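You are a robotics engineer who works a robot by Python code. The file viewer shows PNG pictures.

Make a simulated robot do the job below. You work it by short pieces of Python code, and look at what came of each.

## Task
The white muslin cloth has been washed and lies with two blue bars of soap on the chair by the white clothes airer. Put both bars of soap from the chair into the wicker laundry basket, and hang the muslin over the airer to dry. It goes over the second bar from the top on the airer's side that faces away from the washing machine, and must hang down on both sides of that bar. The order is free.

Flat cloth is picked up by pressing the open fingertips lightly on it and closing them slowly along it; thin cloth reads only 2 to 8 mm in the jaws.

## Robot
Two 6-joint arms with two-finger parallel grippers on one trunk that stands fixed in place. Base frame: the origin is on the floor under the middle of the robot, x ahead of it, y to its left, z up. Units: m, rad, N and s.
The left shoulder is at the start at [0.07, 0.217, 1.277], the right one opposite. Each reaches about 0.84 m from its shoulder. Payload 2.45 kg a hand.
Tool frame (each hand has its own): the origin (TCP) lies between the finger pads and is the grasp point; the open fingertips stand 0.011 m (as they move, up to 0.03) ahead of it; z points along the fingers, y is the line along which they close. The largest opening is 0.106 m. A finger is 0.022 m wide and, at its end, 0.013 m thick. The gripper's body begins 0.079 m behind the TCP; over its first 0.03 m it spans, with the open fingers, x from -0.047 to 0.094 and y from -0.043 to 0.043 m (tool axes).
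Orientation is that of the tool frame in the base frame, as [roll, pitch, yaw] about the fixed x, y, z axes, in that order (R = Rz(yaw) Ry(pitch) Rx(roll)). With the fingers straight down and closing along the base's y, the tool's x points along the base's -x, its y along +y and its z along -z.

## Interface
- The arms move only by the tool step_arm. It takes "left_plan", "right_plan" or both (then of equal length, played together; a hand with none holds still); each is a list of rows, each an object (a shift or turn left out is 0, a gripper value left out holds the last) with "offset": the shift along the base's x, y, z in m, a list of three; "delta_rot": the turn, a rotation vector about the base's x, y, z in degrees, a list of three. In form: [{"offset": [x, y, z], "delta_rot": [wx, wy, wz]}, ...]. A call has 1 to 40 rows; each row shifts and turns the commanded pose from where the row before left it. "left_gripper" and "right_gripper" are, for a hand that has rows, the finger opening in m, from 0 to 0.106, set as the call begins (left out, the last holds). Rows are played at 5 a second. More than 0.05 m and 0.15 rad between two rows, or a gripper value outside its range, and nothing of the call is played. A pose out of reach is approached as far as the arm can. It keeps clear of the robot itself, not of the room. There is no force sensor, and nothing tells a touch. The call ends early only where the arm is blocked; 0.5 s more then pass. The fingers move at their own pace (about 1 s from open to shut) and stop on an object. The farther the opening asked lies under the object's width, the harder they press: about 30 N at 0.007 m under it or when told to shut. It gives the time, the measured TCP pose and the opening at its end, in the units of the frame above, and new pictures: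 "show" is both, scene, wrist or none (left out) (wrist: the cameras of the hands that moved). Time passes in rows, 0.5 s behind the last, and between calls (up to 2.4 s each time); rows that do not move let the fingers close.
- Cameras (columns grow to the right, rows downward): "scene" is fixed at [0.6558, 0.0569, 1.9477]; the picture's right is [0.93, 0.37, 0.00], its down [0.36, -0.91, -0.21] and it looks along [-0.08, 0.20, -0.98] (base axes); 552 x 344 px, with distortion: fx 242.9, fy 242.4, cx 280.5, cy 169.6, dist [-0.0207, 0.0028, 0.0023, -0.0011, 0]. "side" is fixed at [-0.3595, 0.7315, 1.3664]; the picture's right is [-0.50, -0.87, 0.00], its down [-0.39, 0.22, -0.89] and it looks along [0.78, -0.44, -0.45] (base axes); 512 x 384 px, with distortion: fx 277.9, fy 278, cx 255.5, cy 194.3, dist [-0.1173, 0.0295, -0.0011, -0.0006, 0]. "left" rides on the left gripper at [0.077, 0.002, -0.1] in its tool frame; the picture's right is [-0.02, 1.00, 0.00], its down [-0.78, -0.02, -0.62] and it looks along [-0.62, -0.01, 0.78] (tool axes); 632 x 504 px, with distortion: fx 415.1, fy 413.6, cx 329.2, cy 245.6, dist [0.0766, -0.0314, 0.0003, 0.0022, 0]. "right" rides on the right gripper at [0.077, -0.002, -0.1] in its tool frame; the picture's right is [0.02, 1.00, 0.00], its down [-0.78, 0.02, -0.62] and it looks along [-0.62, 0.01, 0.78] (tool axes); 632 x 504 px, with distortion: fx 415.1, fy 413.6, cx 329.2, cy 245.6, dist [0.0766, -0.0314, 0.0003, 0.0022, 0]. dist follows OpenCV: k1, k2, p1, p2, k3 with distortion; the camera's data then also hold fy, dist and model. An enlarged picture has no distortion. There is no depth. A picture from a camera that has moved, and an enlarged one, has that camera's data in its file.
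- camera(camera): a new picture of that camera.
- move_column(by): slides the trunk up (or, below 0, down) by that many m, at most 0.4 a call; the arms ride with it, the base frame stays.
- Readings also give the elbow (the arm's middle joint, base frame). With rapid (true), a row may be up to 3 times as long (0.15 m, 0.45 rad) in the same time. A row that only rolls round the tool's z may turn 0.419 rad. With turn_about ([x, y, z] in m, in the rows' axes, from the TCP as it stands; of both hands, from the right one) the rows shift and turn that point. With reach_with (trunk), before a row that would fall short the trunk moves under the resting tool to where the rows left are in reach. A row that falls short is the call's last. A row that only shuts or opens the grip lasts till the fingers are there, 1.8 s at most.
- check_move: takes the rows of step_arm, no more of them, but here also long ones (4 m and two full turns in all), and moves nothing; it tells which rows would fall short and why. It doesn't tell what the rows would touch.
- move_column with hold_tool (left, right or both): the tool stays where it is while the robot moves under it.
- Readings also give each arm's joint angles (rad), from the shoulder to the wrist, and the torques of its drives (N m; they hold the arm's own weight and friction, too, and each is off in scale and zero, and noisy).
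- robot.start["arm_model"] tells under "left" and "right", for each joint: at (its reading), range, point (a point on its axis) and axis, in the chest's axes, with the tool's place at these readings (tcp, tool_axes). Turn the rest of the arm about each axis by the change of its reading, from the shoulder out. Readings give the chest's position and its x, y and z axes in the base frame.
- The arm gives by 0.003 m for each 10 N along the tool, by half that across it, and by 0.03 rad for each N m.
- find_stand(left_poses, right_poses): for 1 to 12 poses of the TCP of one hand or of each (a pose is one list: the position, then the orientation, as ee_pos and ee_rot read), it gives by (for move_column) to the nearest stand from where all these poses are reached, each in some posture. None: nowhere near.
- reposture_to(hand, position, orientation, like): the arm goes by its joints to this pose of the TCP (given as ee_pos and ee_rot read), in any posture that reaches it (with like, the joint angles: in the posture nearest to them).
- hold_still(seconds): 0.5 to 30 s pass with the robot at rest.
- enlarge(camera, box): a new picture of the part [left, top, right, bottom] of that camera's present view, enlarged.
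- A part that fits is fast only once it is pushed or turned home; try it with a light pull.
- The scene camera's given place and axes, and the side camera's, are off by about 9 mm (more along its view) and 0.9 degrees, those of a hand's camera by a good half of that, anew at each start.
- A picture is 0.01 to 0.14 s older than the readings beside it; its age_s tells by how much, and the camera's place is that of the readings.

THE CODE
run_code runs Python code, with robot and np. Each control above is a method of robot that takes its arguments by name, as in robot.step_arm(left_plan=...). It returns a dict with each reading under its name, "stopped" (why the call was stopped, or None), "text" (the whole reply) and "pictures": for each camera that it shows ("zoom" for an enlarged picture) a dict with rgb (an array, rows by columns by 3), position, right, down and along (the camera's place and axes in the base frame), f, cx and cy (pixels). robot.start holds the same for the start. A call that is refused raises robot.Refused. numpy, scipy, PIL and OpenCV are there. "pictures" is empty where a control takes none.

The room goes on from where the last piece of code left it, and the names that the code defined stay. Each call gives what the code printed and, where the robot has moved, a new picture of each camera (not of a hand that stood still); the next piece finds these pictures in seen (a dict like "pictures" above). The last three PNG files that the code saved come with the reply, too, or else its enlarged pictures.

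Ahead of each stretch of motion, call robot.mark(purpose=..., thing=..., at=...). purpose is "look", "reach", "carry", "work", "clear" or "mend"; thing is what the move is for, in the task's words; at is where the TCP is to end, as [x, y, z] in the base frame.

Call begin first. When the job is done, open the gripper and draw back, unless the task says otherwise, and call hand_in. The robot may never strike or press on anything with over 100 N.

Request:
begin()

```text
The code runs in /workdir/runs/start0.
time_s: 0.0
left_ee_pos: [0.3564, 0.4888, 1.3781]
left_ee_rot: [-3.141, -0.001, 3.141]
left_width: 0.1058
left_joint angles: [0.222, 2.316, 0.0, 1.442, 2.29, -1.876, -0.099]
left_joint torques: [8.99, 9.19, -0.4, -3.02, -0.03, -0.03, -0.18]
left_elbow: [0.0544, 0.4379, 1.4803]
right_ee_pos: [0.6417, -0.2159, 1.0255]
right_ee_rot: [-3.139, -0.003, -3.14]
right_width: 0.1058
right_joint angles: [0.977, 0.0, 0.0, 1.031, 0.0, -2.007, 0.0]
right_joint torques: [20.47, 2.17, 1.11, 8.46, 0.18, 0.01, 0.0]
right_elbow: [0.3306, -0.2153, 1.1347]
trunk travel left (down, up): [-0.75, 0.19]
chest position: [0.0034, 0.0017, 1.2763]
chest axes: [[1.0, 0.0, -0.0029], [0.0, 1.0, -0.0011], [0.0029, 0.0011, 1.0]]
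at 0 s; pictures: scene, right, left, side
```

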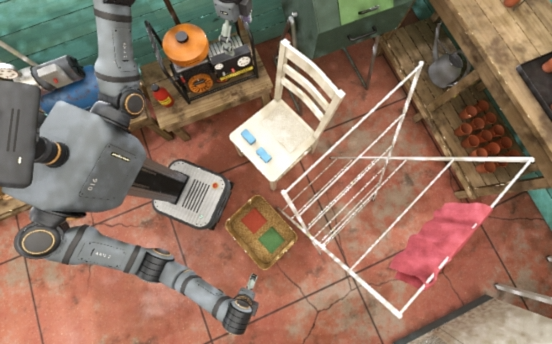

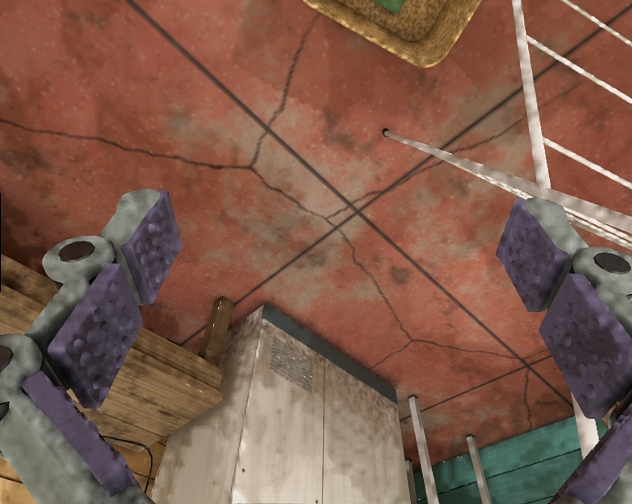

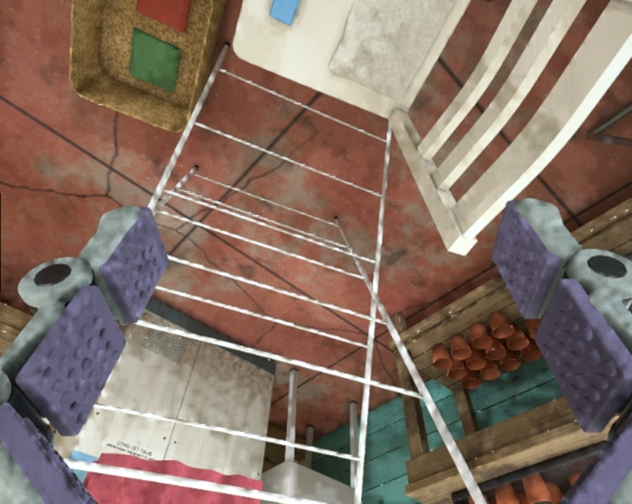

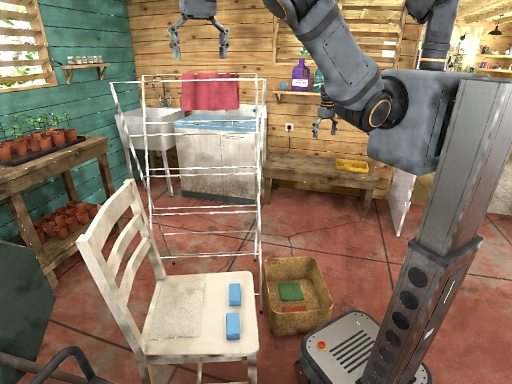

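```python
import json
print(robot.start.keys())
print(robot.start['arm_model'])
for k,p in robot.start['pictures'].items():
    print(k,{a:(b if a!='rgb' else b.shape) for a,b in p.items()})
from PIL import Image
def save(p,name):
    Image.fromarray(p['rgb'] if isinstance(p,dict) else p).save(name)
Z={}
r=robot.enlarge(camera='side',box=[70,40,330,300]); Z['s1']=r['pictures']['zoom']; print(r['text'])
print({a:(b if a!='rgb' else b.shape) for a,b in Z['s1'].items()})
r=robot.enlarge(camera='side',box=[120,240,340,384]); Z['s2']=r['pictures']['zoom']
r=robot.enlarge(camera='scene',box=[260,40,552,344]); Z['c1']=r['pictures']['zoom']
```

```text
dict_keys(['stopped', 'text', 'time_s', 'left_ee_pos', 'left_ee_rot', 'left_width', 'left_joint angles', 'left_joint torques', 'left_elbow', 'right_ee_pos', 'right_ee_rot', 'right_width', 'right_joint angles', 'right_joint torques', 'right_elbow', 'trunk travel left (down, up)', 'chest position', 'chest axes', 'pictures', 'arm_model'])
{'left': {'at': [0.22183, 2.31605, 0.0, 1.44112, 2.28917, -1.87675, -0.10036], 'range': [[-1.15192, 2.96706], [-0.40143, 2.56563], [0.0, 0.0], [0.03491, 2.51327], [-2.86234, 2.86234], [-2.00713, 0.95993], [-3.00197, 3.00197]], 'point': [[0.0663, 0.1462, 0.0008], [0.0663, 0.2152, 0.0009], [0.0528, 0.2808, 0.06], [0.0501, 0.4337, 0.2045], [0.1397, 0.465, 0.2547], [0.3473, 0.4858, 0.3219], [0.3476, 0.4859, 0.2669]], 'axis': [[0.0, -1.0, -0.0011], [0.9748, -0.0002, 0.2229], [0.0, 0.0, 0.0], [0.1638, 0.679, -0.7156], [-0.9471, -0.0947, -0.3066], [0.0999, -0.995, -0.0014], [-0.0056, -0.002, 1.0]], 'slides': [False, False, False, False, False, False, False], 'tcp': [0.3485, 0.4862, 0.1049], 'tool_axes': [[-1.0, 0.0002, -0.0056], [0.0002, 1.0, 0.002], [0.0056, 0.002, -1.0]]}, 'right': {'at': [0.97738, 0.00035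, 0.0, 1.03132, 0.00035, -2.00678, -0.00017], 'range': [[-1.15192, 2.96706], [-0.40143, 2.56563], [0.0, 0.0], [0.03491, 2.51327], [-2.86234, 2.86234], [-2.00713, 0.95993], [-3.00197, 3.00197]], 'point': [[0.0663, -0.1491, 0.0005], [0.0663, -0.2181, 0.0004], [0.1404, -0.2181, -0.0493], [0.3299, -0.2181, -0.1408], [0.4359, -0.2181, -0.1235], [0.6341, -0.2182, -0.03], [0.6344, -0.2182, -0.0849]], 'axis': [[0.0, -1.0, -0.0011], [-0.5568, 0.0009, -0.8306], [0.0, 0.0, 0.0], [-0.0003, -1.0, -0.001], [0.9044, -0.0006, 0.4267], [-0.0001, -1.0, -0.0012], [0.0049, 0.0012, -1.0]], 'slides': [False, False, False, False, False, False, False], 'tcp': [0.6352, -0.218, -0.2469], 'tool_axes': [[-1.0, 0.0001, -0.0049], [0.0, 1.0, 0.0012], [0.0049, 0.0012, -1.0]]}}
scene {'position': array([0.6558, 0.0569, 1.9477]), 'right': array([0.9283, 0.3718, 0.    ]), 'down': array([ 0.3634, -0.9074, -0.2113]), 'along': array([-0.0785,  0.1961, -0.9774]), 'f': 242.9, 'cx': 280.5, 'cy': 169.6, 'fy': 242.4, 'dist': array([-0.0207,  0.0028,  0.0023, -0.0011,  0.    ]), 'model': 'radial', 'age_s': 0.103, 'rgb': (344, 552, 3)}
right {'position': array([ 0.5647, -0.218 ,  1.1255]), 'right': array([-0.0213,  0.9998, -0.002 ]), 'down': array([0.7839, 0.018 , 0.6206]), 'along': array([ 0.6205,  0.0116, -0.7841]), 'f': 415.1, 'cx': 329.2, 'cy': 245.6, 'fy': 413.6, 'dist': array([ 0.0766, -0.0314,  0.0003,  0.0022,  0.    ]), 'model': 'radial', 'age_s': 0.047, 'rgb': (504, 632, 3)}
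left {'position': array([0.2803, 0.4903, 1.4775]), 'right': array([2.090e-02, 9.998e-01, 4.000e-04]), 'down': array([ 0.7839, -0.0167,  0.6207]), 'along': array([ 0.6206, -0.0126, -0.7841]), 'f': 415.1, 'cx': 329.2, 'cy': 245.6, 'fy': 413.6, 'dist': array([ 0.0766, -0.0314,  0.0003,  0.0022,  0.    ]), 'model': 'radial', 'age_s': 0.031, 'rgb': (504, 632, 3)}
side {'position': array([-0.3595,  0.7315,  1.3664]), 'right': array([-0.4959, -0.8684,  0.    ]), 'down': array([-0.3881,  0.2217, -0.8946]), 'along': array([ 0.7768, -0.4437, -0.4469]), 'f': 277.9, 'cx': 255.5, 'cy': 194.3, 'fy': 278.0, 'dist': array([-0.1173,  0.0295, -0.0011, -0.0006,  0.    ]), 'model': 'radial', 'age_s': 0.121, 'rgb': (384, 512, 3)}
1.37 times; it has an f, cx and cy of its own
{'position': array([-0.3595,  0.7315,  1.3664]), 'right': array([-0.4959, -0.8684,  0.    ]), 'down': array([-0.3881,  0.2217, -0.8946]), 'along': array([ 0.7768, -0.4437, -0.4469]), 'f': 380.5, 'cx': 340.3, 'cy': 228.7, 'age_s': 0.121, 'rgb': (384, 512, 3)}
at 0 s; pictures: 002_zoom.png, 003_zoom.png, 004_zoom.png
```

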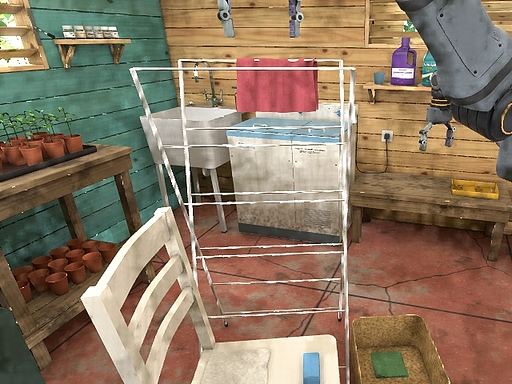

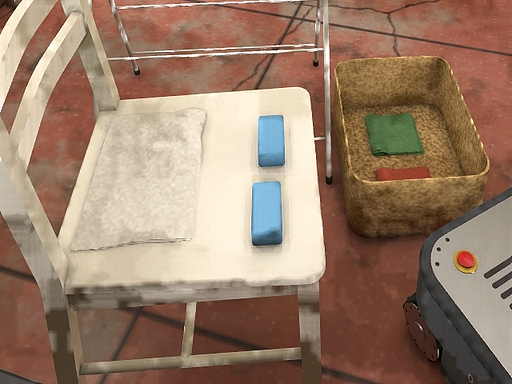

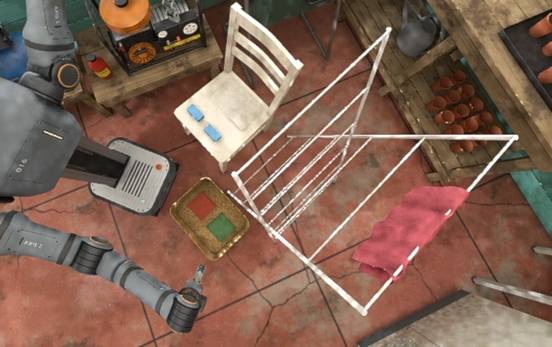

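```python
import cv2
from scipy.spatial.transform import Rotation as Rot
def K(p): return np.array([[p['f'],0,p['cx']],[0,p.get('fy',p['f']),p['cy']],[0,0,1.]])
def D(p): return np.array(p['dist'],float) if 'dist' in p else np.zeros(5)
def RM(p): return np.array([p['right'],p['down'],p['along']],float)
def ray(p,uv):
    n=cv2.undistortPointsIter(np.array([[uv]],float),K(p),D(p),None,None,(3,50,1e-9))[0,0]
    d=RM(p).T@np.array([n[0],n[1],1.]); return np.array(p['position'],float),d/np.linalg.norm(d)
def proj(p,X):
    X=np.atleast_2d(np.array(X,float)); c=(X-p['position'])@RM(p).T
    return cv2.projectPoints(c,np.zeros(3),np.zeros(3),K(p),D(p))[0][:,0]
def onz(p,uv,z):
    o,d=ray(p,uv); return o+d*(z-o[2])/d[2]
def tri(*obs):
    A=np.zeros((3,3));b=np.zeros(3);rs=[ray(p,uv) for p,uv in obs]
    for o,d in rs:
        M=np.eye(3)-np.outer(d,d);A+=M;b+=M@o
    X=np.linalg.solve(A,b)
    return X,[round(float(np.linalg.norm(np.cross(X-o,d))),4) for o,d in rs]
def big(p,name,s=2,box=None,grid=50):
    im=p['rgb']; 
    if box is None: box=[0,0,im.shape[1],im.shape[0]]
    im=im[box[1]:box[3],box[0]:box[2]]
    im=cv2.resize(im,None,fx=s,fy=s,interpolation=cv2.INTER_CUBIC).copy()
    if grid:
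        for x in range((box[0]//grid+1)*grid,box[2],grid):
            X=int((x-box[0]+.5)*s); cv2.line(im,(X,0),(X,8),(255,255,0),1); cv2.putText(im,str(x),(X-12,20),0,0.4,(255,255,0),1)
        for y in range((box[1]//grid+1)*grid,box[3],grid):
            Y=int((y-box[1]+.5)*s); cv2.line(im,(0,Y),(8,Y),(255,255,0),1); cv2.putText(im,str(y),(10,Y+4),0,0.4,(255,255,0),1)
    Image.fromarray(im).save(name); return im
S=robot.start['pictures']
np.set_printoptions(precision=4,suppress=True)
Z['s3']=robot.enlarge(camera='side',box=[100,60,280,195])['pictures']['zoom']
Z['s4']=robot.enlarge(camera='side',box=[110,170,290,305])['pictures']['zoom']
Z['c2']=robot.enlarge(camera='scene',box=[260,130,440,270])['pictures']['zoom']
big(Z['s3'],'a.png');big(Z['s4'],'b.png');big(Z['c2'],'c.png');
```

```text
at 0 s; pictures: a.png, b.png, c.png
```

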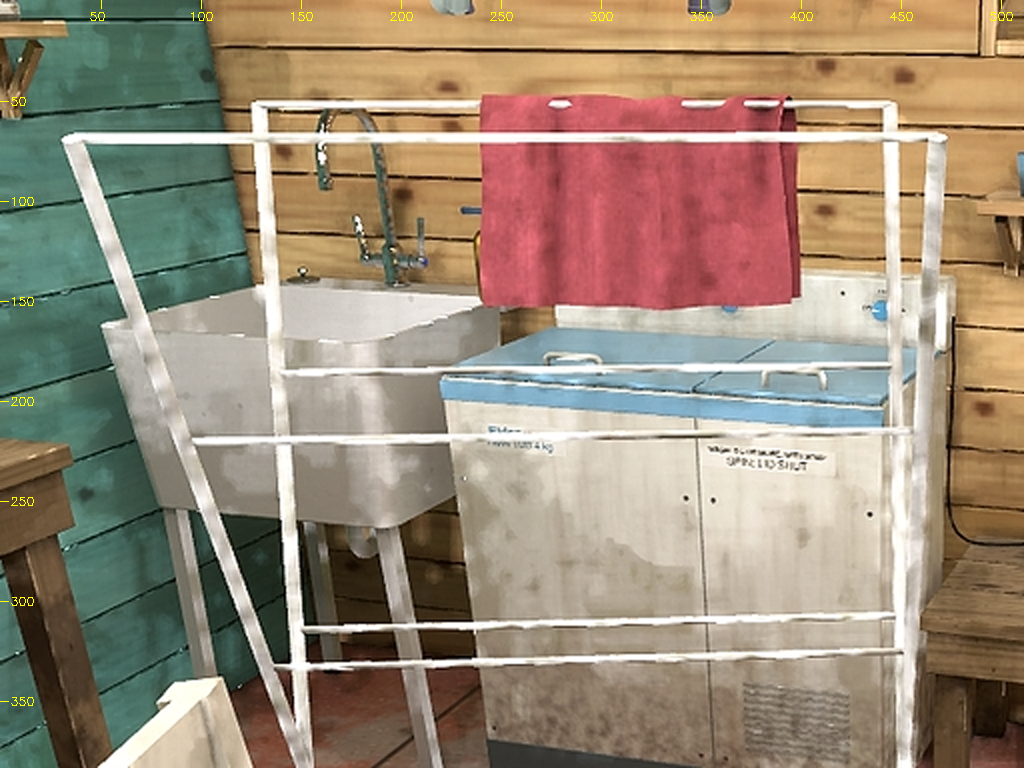

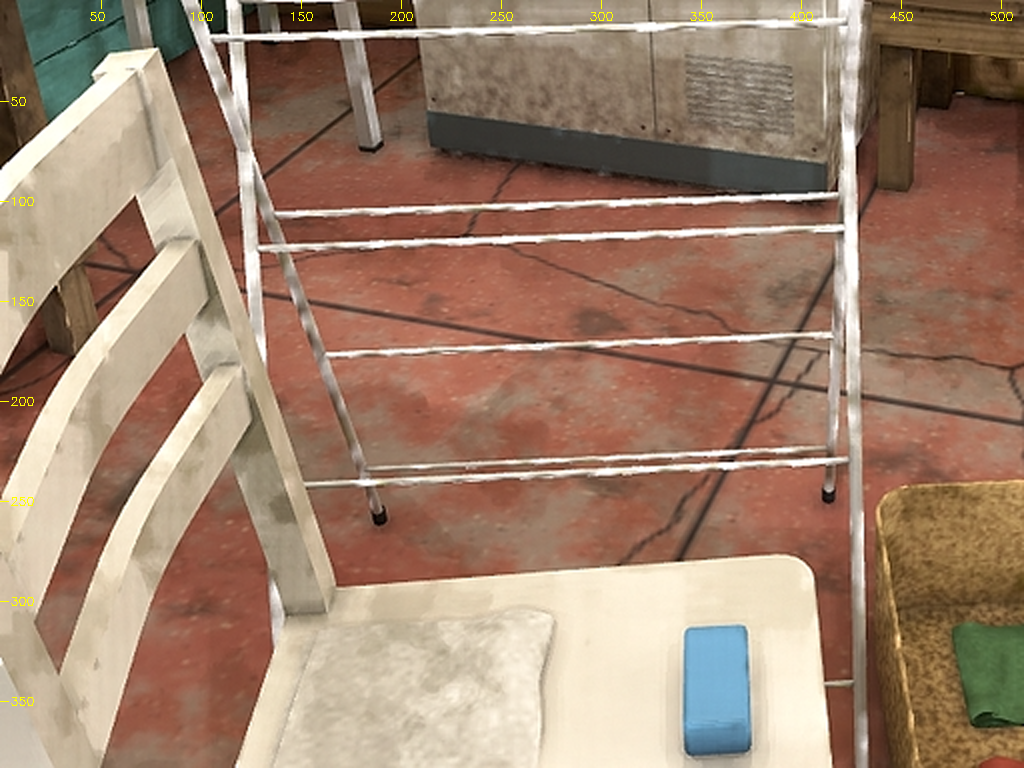

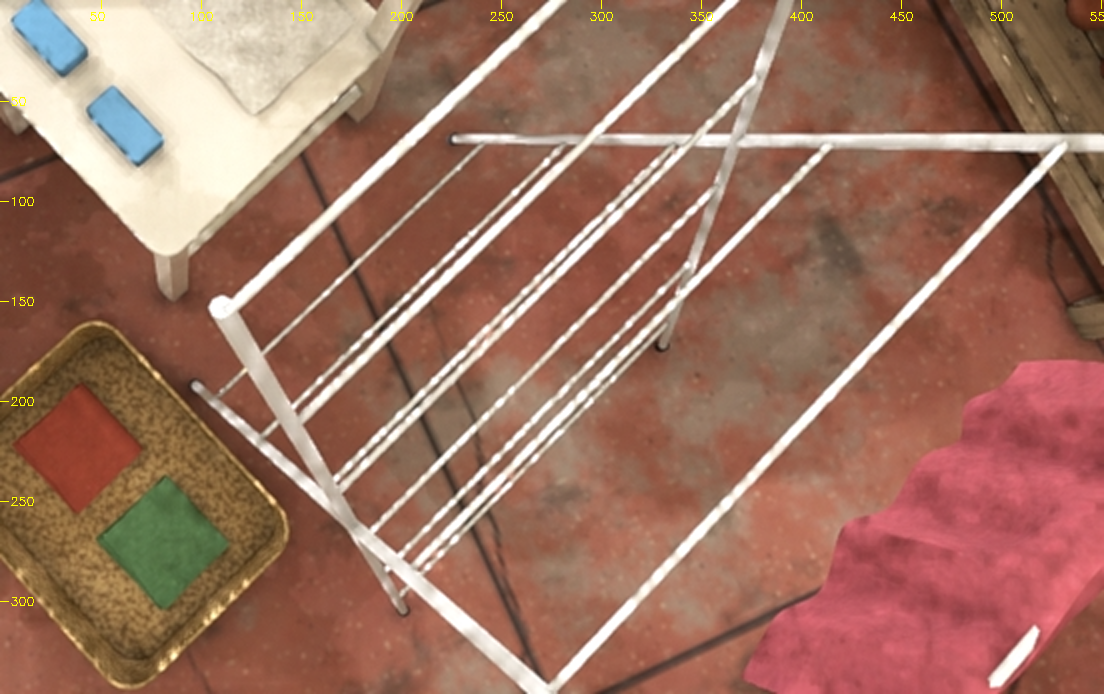

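```python
Z['c3']=robot.enlarge(camera='scene',box=[350,50,550,175])['pictures']['zoom']
Z['c4']=robot.enlarge(camera='scene',box=[210,80,350,185])['pictures']['zoom']
Z['l1']=robot.enlarge(camera='left',box=[200,0,500,240])['pictures']['zoom']
big(Z['c3'],'a.png');big(Z['c4'],'b.png');big(S['left'],'c.png');
```

```text
at 0 s; pictures: a.png, b.png, c.png
```

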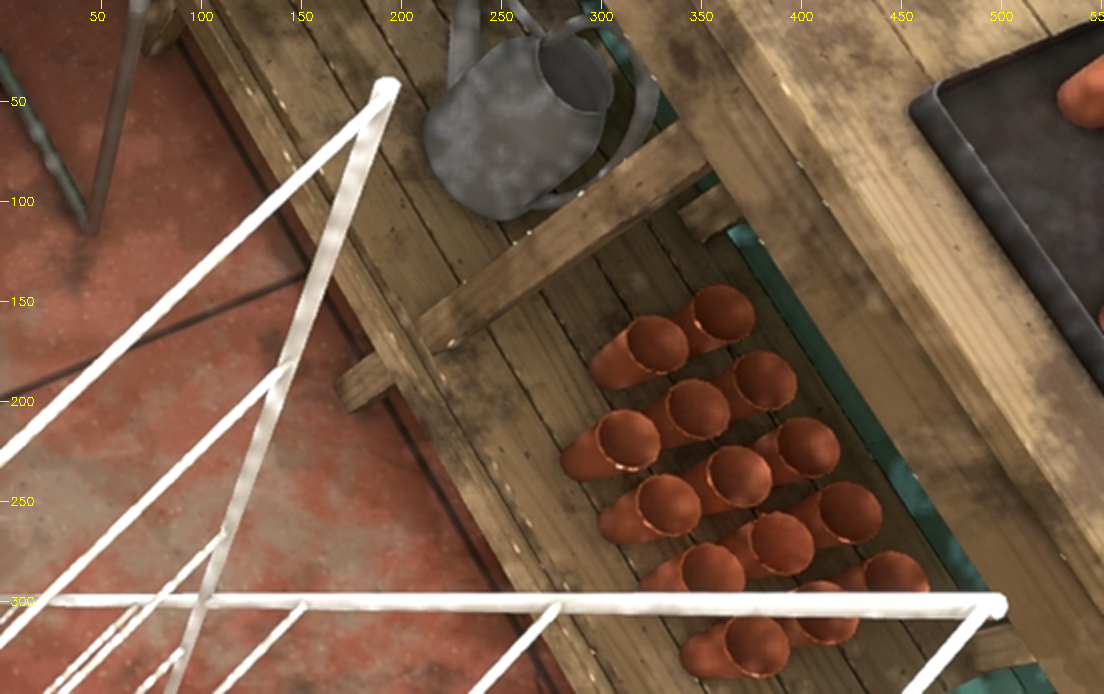

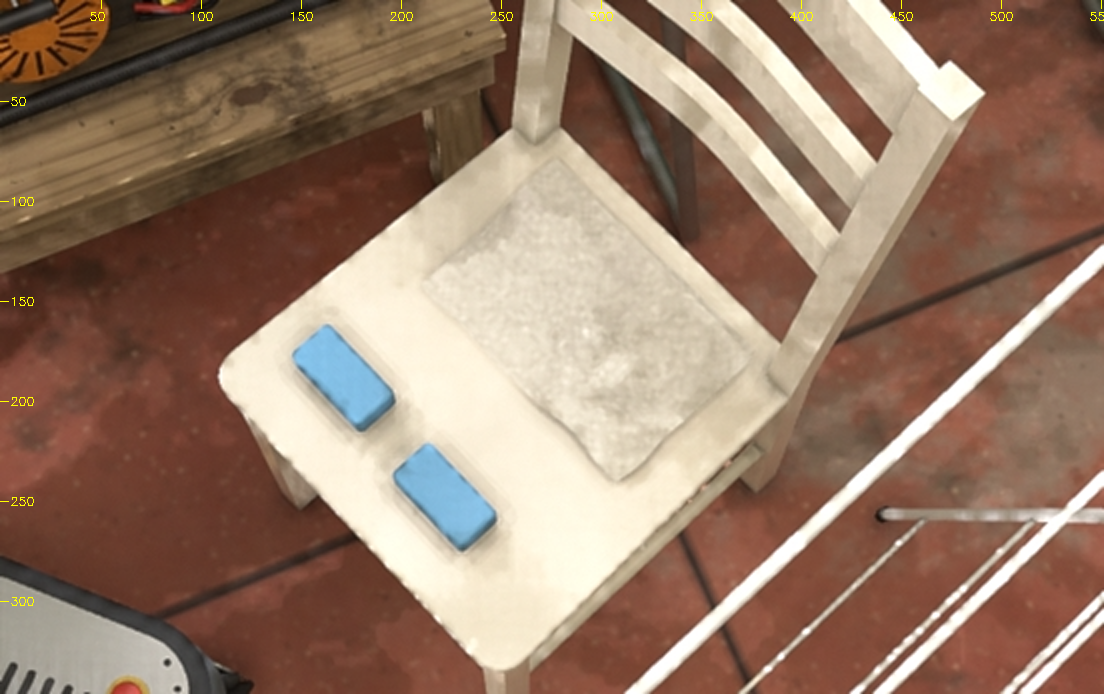

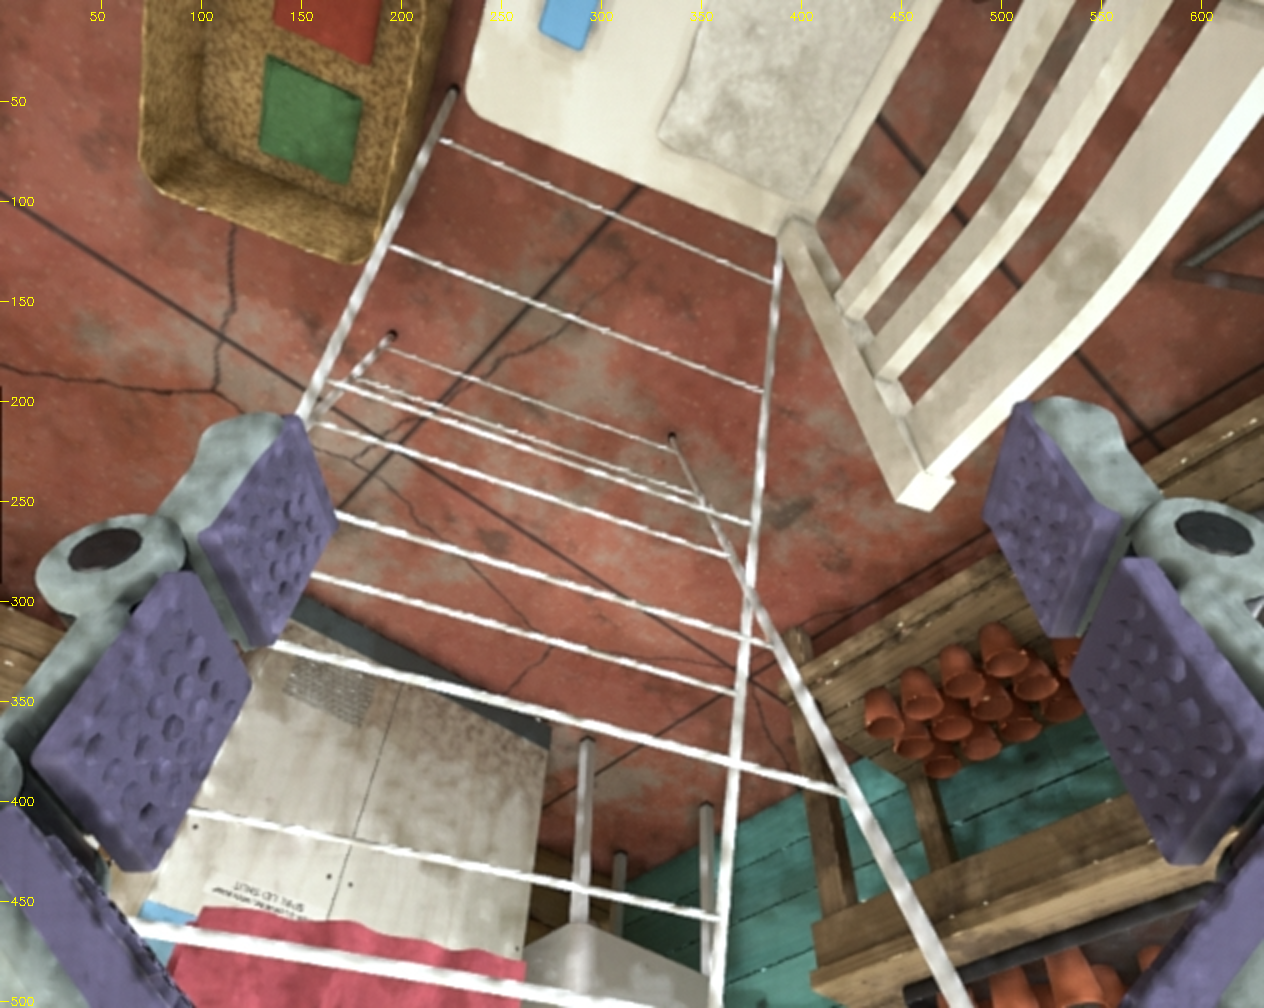

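```python
def h(x,y,s=2): return ((x+.5)/s-.5,(y+.5)/s-.5)
obs={
'top_near_R':[(Z['s3'],h(937,138)),(Z['c2'],h(222,306))],
'top_near_L':[(Z['s3'],h(72,139)),(Z['c3'],h(387,88))],
'bar2_R':[(Z['s3'],h(925,431)),(Z['c2'],h(294,421))],
'bar2_L':[(Z['s3'],h(186,441)),(Z['c3'],h(288,364)),(S['left'],h(850,795))],
'bar3_R':[(Z['s3'],h(910,650)),(Z['c2'],h(335,494))],
'bar3_L':[(Z['s3'],h(269,666)),(Z['c2'],h(757,77)),(S['left'],h(776,647))],
'far_top_L':[(Z['s3'],h(259,105)),(Z['c3'],h(996,605))],
'far2_L':[(Z['s3'],h(277,373)),(Z['c3'],h(560,603)),(S['left'],h(723,918))],
'foot_farR':[(Z['s4'],h(828,497)),(Z['c2'],h(402,611)),(S['left'],h(392,335)),(S['right'],(386,132))],
'foot_farL':[(Z['s4'],h(380,520)),(Z['c2'],h(662,346)),(S['left'],h(672,437))],
'foot_nearR':[(Z['s2'],(329,181)),(Z['c2'],h(196,385)),(S['left'],h(454,90))],
'cloth_c1':[(Z['s4'],h(555,614)),(Z['c4'],h(618,483)),(S['left'],h(658,137))],
'cloth_c2':[(Z['s2'],(192,239)),(Z['c4'],h(422,284))],
'cloth_c3':[(Z['s2'],(72,249)),(Z['c4'],h(556,157))],
'cloth_c4':[(Z['s2'],(113,113)),(Z['c4'],h(752,356)),(S['left'],h(806,199))],
'soapA':[(Z['s2'],(266,207)),(Z['c4'],h(343,375))],
'soapB':[(Z['s2'],(271,135)),(Z['c4'],h(444,494))],
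'post_top':[(Z['s4'],h(126,62)),(Z['c4'],h(951,90)),(S['left'],h(926,492))],
'green':[(Z['s2'],(394,133)),(Z['c2'],h(163,541)),(S['left'],h(310,118))],
}
P={}
for k,v in obs.items():
    X,e=tri(*v);P[k]=X;print(k,X,e)
```

```text
top_near_R [0.6307 0.1304 1.291 ] [0.0049, 0.0049]
top_near_L [0.8825 0.6677 1.2922] [0.0014, 0.0014]
bar2_R [0.7021 0.0968 1.06  ] [0.0069, 0.0069]
bar2_L [0.9537 0.6351 1.0613] [0.0034, 0.0072, 0.0093]
bar3_R [0.7747 0.0637 0.8305] [0.0042, 0.0042]
bar3_L [1.0227 0.601  0.8327] [0.0038, 0.0064, 0.0093]
far_top_L [1.2588 0.4851 1.294 ] [0.0016, 0.0016]
far2_L [1.1839 0.528  1.0612] [0.0054, 0.0063, 0.0104]
foot_farR [ 1.0278 -0.0498  0.0261] [0.0056, 0.0065, 0.0116, 0.0048]
foot_farL [1.2693 0.4881 0.0385] [0.007, 0.0032, 0.0101]
foot_nearR [0.6002 0.1517 0.0271] [0.0054, 0.0023, 0.0075]
cloth_c1 [0.5539 0.4763 0.4732] [0.0071, 0.0008, 0.0079]
cloth_c2 [0.2966 0.5927 0.4699] [0.0028, 0.0028]
cloth_c3 [0.3704 0.7653 0.4763] [0.0037, 0.0037]
cloth_c4 [0.6275 0.6456 0.4834] [0.0072, 0.0045, 0.0114]
soapA [0.2697 0.4699 0.4976] [0.001, 0.001]
soapB [0.4056 0.3957 0.4983] [0.0016, 0.0016]
post_top [0.6965 0.687  0.9545] [0.0053, 0.0019, 0.007]
green [ 0.6403 -0.0885  0.0368] [0.0084, 0.0022, 0.0105]
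at 0 s; pictures: none, as the robot has not moved
```

```python
AM=robot.start['arm_model']
CH0=np.array(robot.start['chest position']);CA=np.array(robot.start['chest axes']).T
def fk(q,side='left',dz=0,full=False):
    m=AM[side];R=np.eye(3);t=np.zeros(3);pts=[];axs=[]
    for i in range(7):
        p=np.array(m['point'][i]);a=np.array(m['axis'][i])
        pts.append(R@p+t);axs.append(R@a)
        if i==2: continue
        Ri=Rot.from_rotvec(a/np.linalg.norm(a)*(q[i]-m['at'][i])).as_matrix()
        t=t+R@(p-Ri@p);R=R@Ri
    tcp=R@np.array(m['tcp'])+t;Rt=R@np.array(m['tool_axes']).T
    ch=CH0+[0,0,dz]
    if full: return CA@tcp+ch,CA@Rt,np.array([CA@p+ch for p in pts]),np.array([CA@a for a in axs])
    return CA@tcp+ch,CA@Rt
def ik(pos,R,q0,side='left',dz=0,it=60):
    q=np.array(q0,float);rg=np.array(AM[side]['range']);idx=[0,1,3,4,5,6]
    for _ in range(it):
        p,Rt,pts,ax=fk(q,side,dz,True)
        e=np.r_[pos-p,0.3*Rot.from_matrix(R@Rt.T).as_rotvec()]
        if np.linalg.norm(e)<2e-5:break
        J=np.array([np.r_[np.cross(ax[i],p-pts[i]),0.3*ax[i]] for i in idx]).T
        dq=np.linalg.solve(J.T@J+1e-4*np.eye(6),J.T@e)
        dq*=min(1,0.3/np.abs(dq).max())
        q[idx]+=dq;q=np.clip(q,rg[:,0],rg[:,1])
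    return q,np.linalg.norm(e)
print(fk(robot.start['left_joint angles']))
Z['s5']=robot.enlarge(camera='side',box=[140,265,226,345])['pictures']['zoom']
Z['s6']=robot.enlarge(camera='side',box=[220,245,350,345])['pictures']['zoom']
Z['c5']=robot.enlarge(camera='scene',box=[140,140,340,290])['pictures']['zoom']
big(Z['s5'],'a.png');big(Z['s6'],'b.png');big(Z['c5'],'c.png');
```

```text
(array([0.3523, 0.4877, 1.3795]), array([[-1.    , -0.0003,  0.0031],
       [-0.0003,  1.    ,  0.0003],
       [-0.0031,  0.0003, -1.    ]]))
at 0 s; pictures: a.png, b.png, c.png
```

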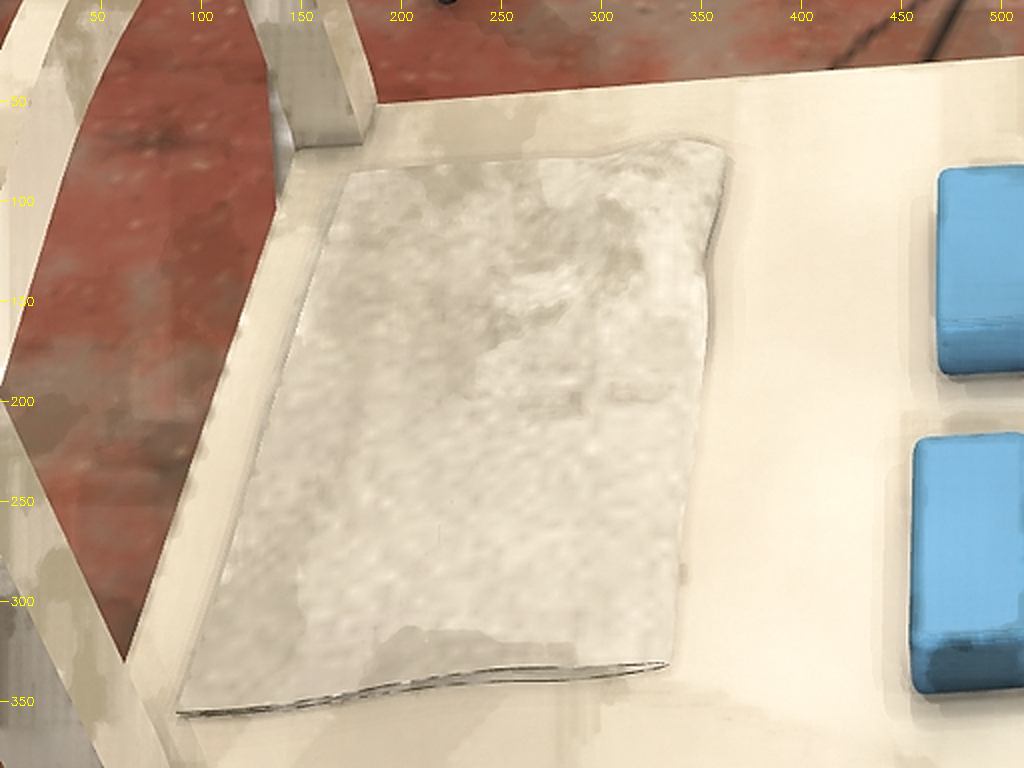

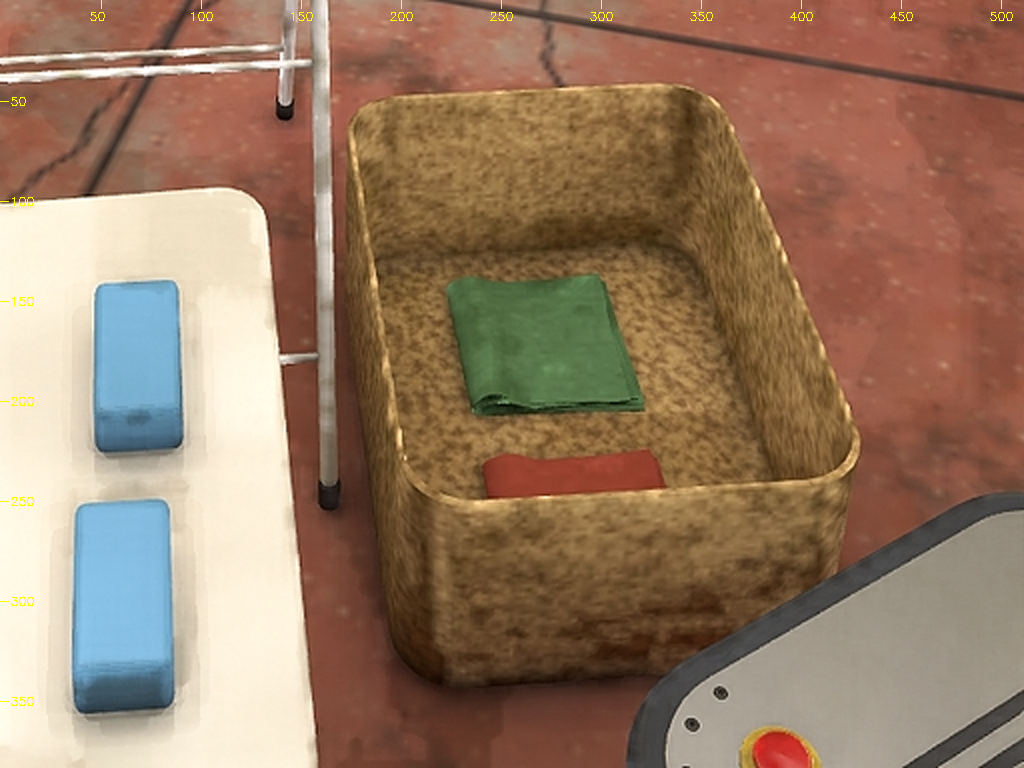

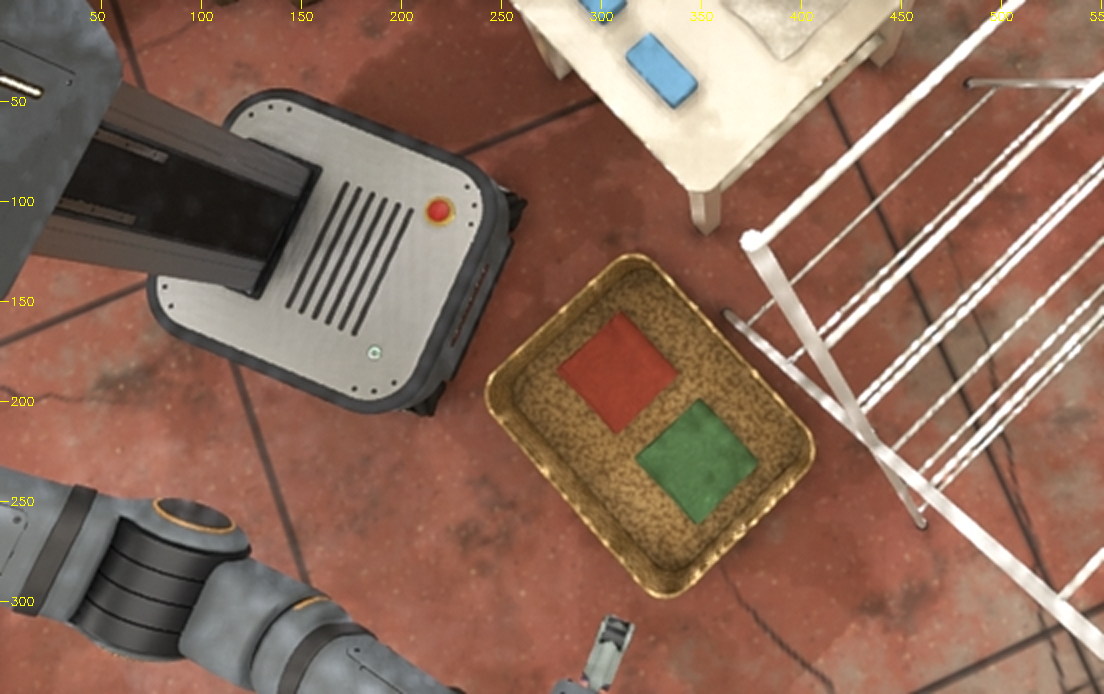

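```python
obs.update({
'bk_fl':[(Z['s6'],h(359,108)),(Z['c5'],h(812,450)),(S['left'],h(362,260))],
'bk_fr':[(Z['s6'],h(705,93)),(Z['c5'],h(668,594)),(S['left'],h(150,185)),(S['right'],(432,66))],
'bk_nr':[(Z['s6'],h(848,467)),(Z['c5'],h(488,392))],
'bk_nl':[(Z['s6'],h(425,490)),(Z['c5'],h(632,257))],
'estop':[(Z['s6'],h(782,750)),(Z['c5'],h(438,211))],
'soapA':[(Z['s6'],h(123,582)),(Z['c4'],h(342,376))],
'soapB':[(Z['s6'],h(137,346)),(Z['c4'],h(443,495))],
'seat_fr':[(Z['s6'],h(255,196)),(Z['c4'],h(502,670)),(S['left'],h(472,108))],
'seat_nr':[(Z['s2'],(321,278)),(Z['c4'],h(219,374))],
'green_a':[(Z['s6'],h(644,408)),(Z['c2'],h(97,538)),(S['left'],h(267,54))],
'green_b':[(Z['s6'],h(601,276)),(Z['c2'],h(165,608)),(S['left'],h(258,148))],
'cloth_c2':[(Z['s5'],h(668,664)),(Z['c4'],h(422,284))],
'cloth_c3':[(Z['s5'],h(177,712)),(Z['c4'],h(556,157))],
'cloth_c4':[(Z['s5'],h(348,174)),(Z['c4'],h(752,356)),(S['left'],h(806,199))],
})
from scipy.optimize import least_squares
cams=['scene','side','left','right']
def camof(p):
    return min(cams,key=lambda c:np.linalg.norm(S[c]['position']-p['position']))
def adj(p,x):
    R=Rot.from_rotvec(x[3:]).as_matrix();q=dict(p)
    q['position']=p['position']+x[:3]
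    for k in('right','down','along'):q[k]=R@p[k]
    return q
keys=list(obs)
def res(x):
    r=[]
    C={c:x[6*i:6*i+6] for i,c in enumerate(cams)}
    for c in cams:
        s=1 if c in('scene','side') else .55
        r+=list(C[c][:3]/(0.006*s))+list(C[c][3:]/(0.009*s))
    for j,k in enumerate(keys):
        X=x[24+3*j:27+3*j]
        for p,uv in obs[k]:
            o,d=ray(adj(p,C[camof(p)]),uv)
            v=X-o; r+=list(np.cross(v/np.linalg.norm(v),d)/0.002)
        if k.startswith('foot'): r.append((X[2]-0.008)/0.005)
    return np.array(r)
x0=np.r_[np.zeros(24),np.concatenate([tri(*obs[k])[0] for k in keys])]
sol=least_squares(res,x0,loss='soft_l1')
CC={c:sol.x[6*i:6*i+6] for i,c in enumerate(cams)}
for c in cams: print(c,CC[c][:3],np.degrees(CC[c][3:]))
for j,k in enumerate(keys):
    P[k]=sol.x[24+3*j:27+3*j];print(k,P[k],tri(*[(adj(p,CC[camof(p)]),uv) for p,uv in obs[k]])[1])
```

```text
scene [-0.001   0.0052  0.0022] [ 0.2017 -0.3776  0.133 ]
side [0.0108 0.0059 0.0026] [0.2622 0.4613 0.4443]
left [ 0.0003 -0.0004 -0.0041] [ 0.1832 -0.0388  0.0779]
right [-0.0018 -0.0025  0.0019] [0.0225 0.1321 0.2972]
top_near_R [0.6363 0.1434 1.283 ] [0.0004, 0.0004]
top_near_L [0.8882 0.685  1.286 ] [0.0002, 0.0002]
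bar2_R [0.7107 0.1107 1.0515] [0.0022, 0.0022]
bar2_L [0.9625 0.6479 1.054 ] [0.0021, 0.0028, 0.0008]
bar3_R [0.7848 0.0768 0.8202] [0.0, 0.0]
bar3_L [1.0335 0.6145 0.8217] [0.0024, 0.0022, 0.0007]
far_top_L [1.2772 0.5043 1.2832] [0.0, 0.0]
far2_L [1.1979 0.541  1.0511] [0.0013, 0.0013, 0.0003]
foot_farR [ 1.0394 -0.0417  0.0045] [0.0057, 0.0037, 0.003, 0.0086]
foot_farL [1.2914 0.5042 0.0088] [0.0018, 0.0021, 0.0011]
foot_nearR [0.6093 0.1613 0.0091] [0.0008, 0.0014, 0.0019]
cloth_c1 [0.5595 0.4869 0.4647] [0.0013, 0.0019, 0.0006]
cloth_c2 [0.303  0.606  0.4646] [0.0011, 0.0011]
cloth_c3 [0.3759 0.7818 0.4677] [0.0018, 0.0018]
cloth_c4 [0.6343 0.6609 0.4648] [0.0022, 0.001, 0.0025]
soapA [0.2764 0.4815 0.4932] [0.0008, 0.0008]
soapB [0.4129 0.4087 0.4916] [0.001, 0.001]
post_top [0.702  0.6982 0.948 ] [0.001, 0.0018, 0.0011]
green [ 0.6494 -0.0794  0.0212] [0.0025, 0.0026, 0.0045]
bk_fl [0.809  0.0143 0.2045] [0.0029, 0.0028, 0.0019]
bk_fr [ 0.6842 -0.2445  0.2287] [0.1015, 0.0765, 0.0285, 0.1401]
bk_nr [ 0.3182 -0.0939  0.1997] [0.0006, 0.0006]
bk_nl [0.4435 0.1811 0.2064] [0.003, 0.003]
estop [0.149  0.1286 0.268 ] [0.001, 0.001]
seat_fr [0.5259 0.2762 0.4541] [0.0035, 0.0019, 0.0025]
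seat_nr [0.1508 0.4493 0.4496] [0.0003, 0.0003]
green_a [ 0.5547 -0.1162  0.0159] [0.0008, 0.001, 0.0015]
green_b [ 0.6919 -0.174   0.0192] [0.0012, 0.0026, 0.0019]
at 0 s; pictures: none, as the robot has not moved
```

```python
obs['bk_fr']=obs['bk_fr'][:3]
obs['bk_fl'].append((S['right'],(429,66)))
x0=np.r_[np.zeros(24),np.concatenate([tri(*obs[k])[0] for k in keys])]
sol=least_squares(res,x0,loss='soft_l1')
CC={c:sol.x[6*i:6*i+6] for i,c in enumerate(cams)}
for c in cams: print(c,CC[c][:3],np.degrees(CC[c][3:]))
for j,k in enumerate(keys):
    P[k]=sol.x[24+3*j:27+3*j];print(k,P[k],tri(*[(adj(p,CC[camof(p)]),uv) for p,uv in obs[k]])[1])
def A(p): return adj(p,CC[camof(p)])
for nm,cs in dict(A=[(327,322),(396,399),(362,432),(291,355)],B=[(429,441),(497,518),(462,552),(391,475)]).items():
    c=np.array([onz(A(Z['c4']),h(*x),0.49) for x in cs]);print(nm,c.mean(0),[np.linalg.norm(c[i]-c[i-1]).round(4) for i in range(4)],np.degrees(np.arctan2(*(c[1]+c[2]-c[0]-c[3])[1::-1])))
Z['c6']=robot.enlarge(camera='scene',box=[60,0,360,200])['pictures']['zoom']
big(Z['c6'],'a.png');big(S['side'],'b.png');big(S['scene'],'c.png');
```

```text
scene [0.0004 0.0006 0.0084] [-0.0286 -0.3469  0.1348]
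side [0.0052 0.004  0.002 ] [0.0417 0.4278 0.3888]
left [-0.001  -0.003  -0.0023] [-0.0552 -0.0205 -0.0405]
right [-0.0004  0.0011  0.0004] [ 0.1049 -0.0067  0.0082]
top_near_R [0.6371 0.1365 1.2847] [0.0002, 0.0002]
top_near_L [0.8905 0.6813 1.2858] [0.0002, 0.0002]
bar2_R [0.7119 0.1027 1.0519] [0.0024, 0.0024]
bar2_L [0.9651 0.643  1.0526] [0.0021, 0.0028, 0.0008]
bar3_R [0.7863 0.0676 0.8194] [0.0002, 0.0002]
bar3_L [1.0364 0.6084 0.8192] [0.0025, 0.0021, 0.0007]
far_top_L [1.2813 0.4992 1.2841] [0.0001, 0.0001]
far2_L [1.2017 0.5352 1.0501] [0.0014, 0.0012, 0.0004]
foot_farR [ 1.0386 -0.0488  0.0083] [0.0018, 0.0026, 0.001, 0.0018]
foot_farL [1.2923 0.4938 0.0072] [0.0015, 0.0022, 0.0013]
foot_nearR [0.6082 0.1506 0.0071] [0.0008, 0.0012, 0.0018]
cloth_c1 [0.5596 0.4794 0.4603] [0.0013, 0.0016, 0.0004]
cloth_c2 [0.3016 0.5991 0.4597] [0.0009, 0.0009]
cloth_c3 [0.3748 0.7759 0.4623] [0.0015, 0.0015]
cloth_c4 [0.635  0.6541 0.4598] [0.0022, 0.0009, 0.0027]
soapA [0.2748 0.4739 0.4887] [0.0011, 0.0011]
soapB [0.412  0.4006 0.4874] [0.0012, 0.0012]
post_top [0.7031 0.6936 0.9458] [0.0011, 0.0016, 0.0009]
green [ 0.6495 -0.0924  0.0163] [0.0027, 0.0029, 0.0051]
bk_fl [ 0.8136 -0.001   0.193 ] [0.0044, 0.0022, 0.0029, 0.0029]
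bk_fr [ 0.6867 -0.277   0.2002] [0.0051, 0.004, 0.0045]
bk_nr [ 0.3166 -0.1063  0.1954] [0.0008, 0.0008]
bk_nl [0.4427 0.1705 0.2015] [0.0033, 0.0033]
estop [0.1464 0.118  0.2633] [0.0014, 0.0014]
seat_fr [0.5256 0.2673 0.45  ] [0.0034, 0.0016, 0.0025]
seat_nr [0.1484 0.4415 0.4449] [0.0007, 0.0007]
green_a [ 0.554  -0.1294  0.011 ] [0.0006, 0.0008, 0.0012]
green_b [ 0.692  -0.1876  0.0147] [0.0008, 0.0027, 0.0021]
A [0.2764 0.4722 0.49  ] [np.float64(0.0482), np.float64(0.1049), np.float64(0.0463), np.float64(0.1057)] -26.309719884848207
B [0.4137 0.3981 0.49  ] [np.float64(0.0494), np.float64(0.1011), np.float64(0.0469), np.float64(0.1024)] -26.478895793721914
at 0 s; pictures: a.png, b.png, c.png
```

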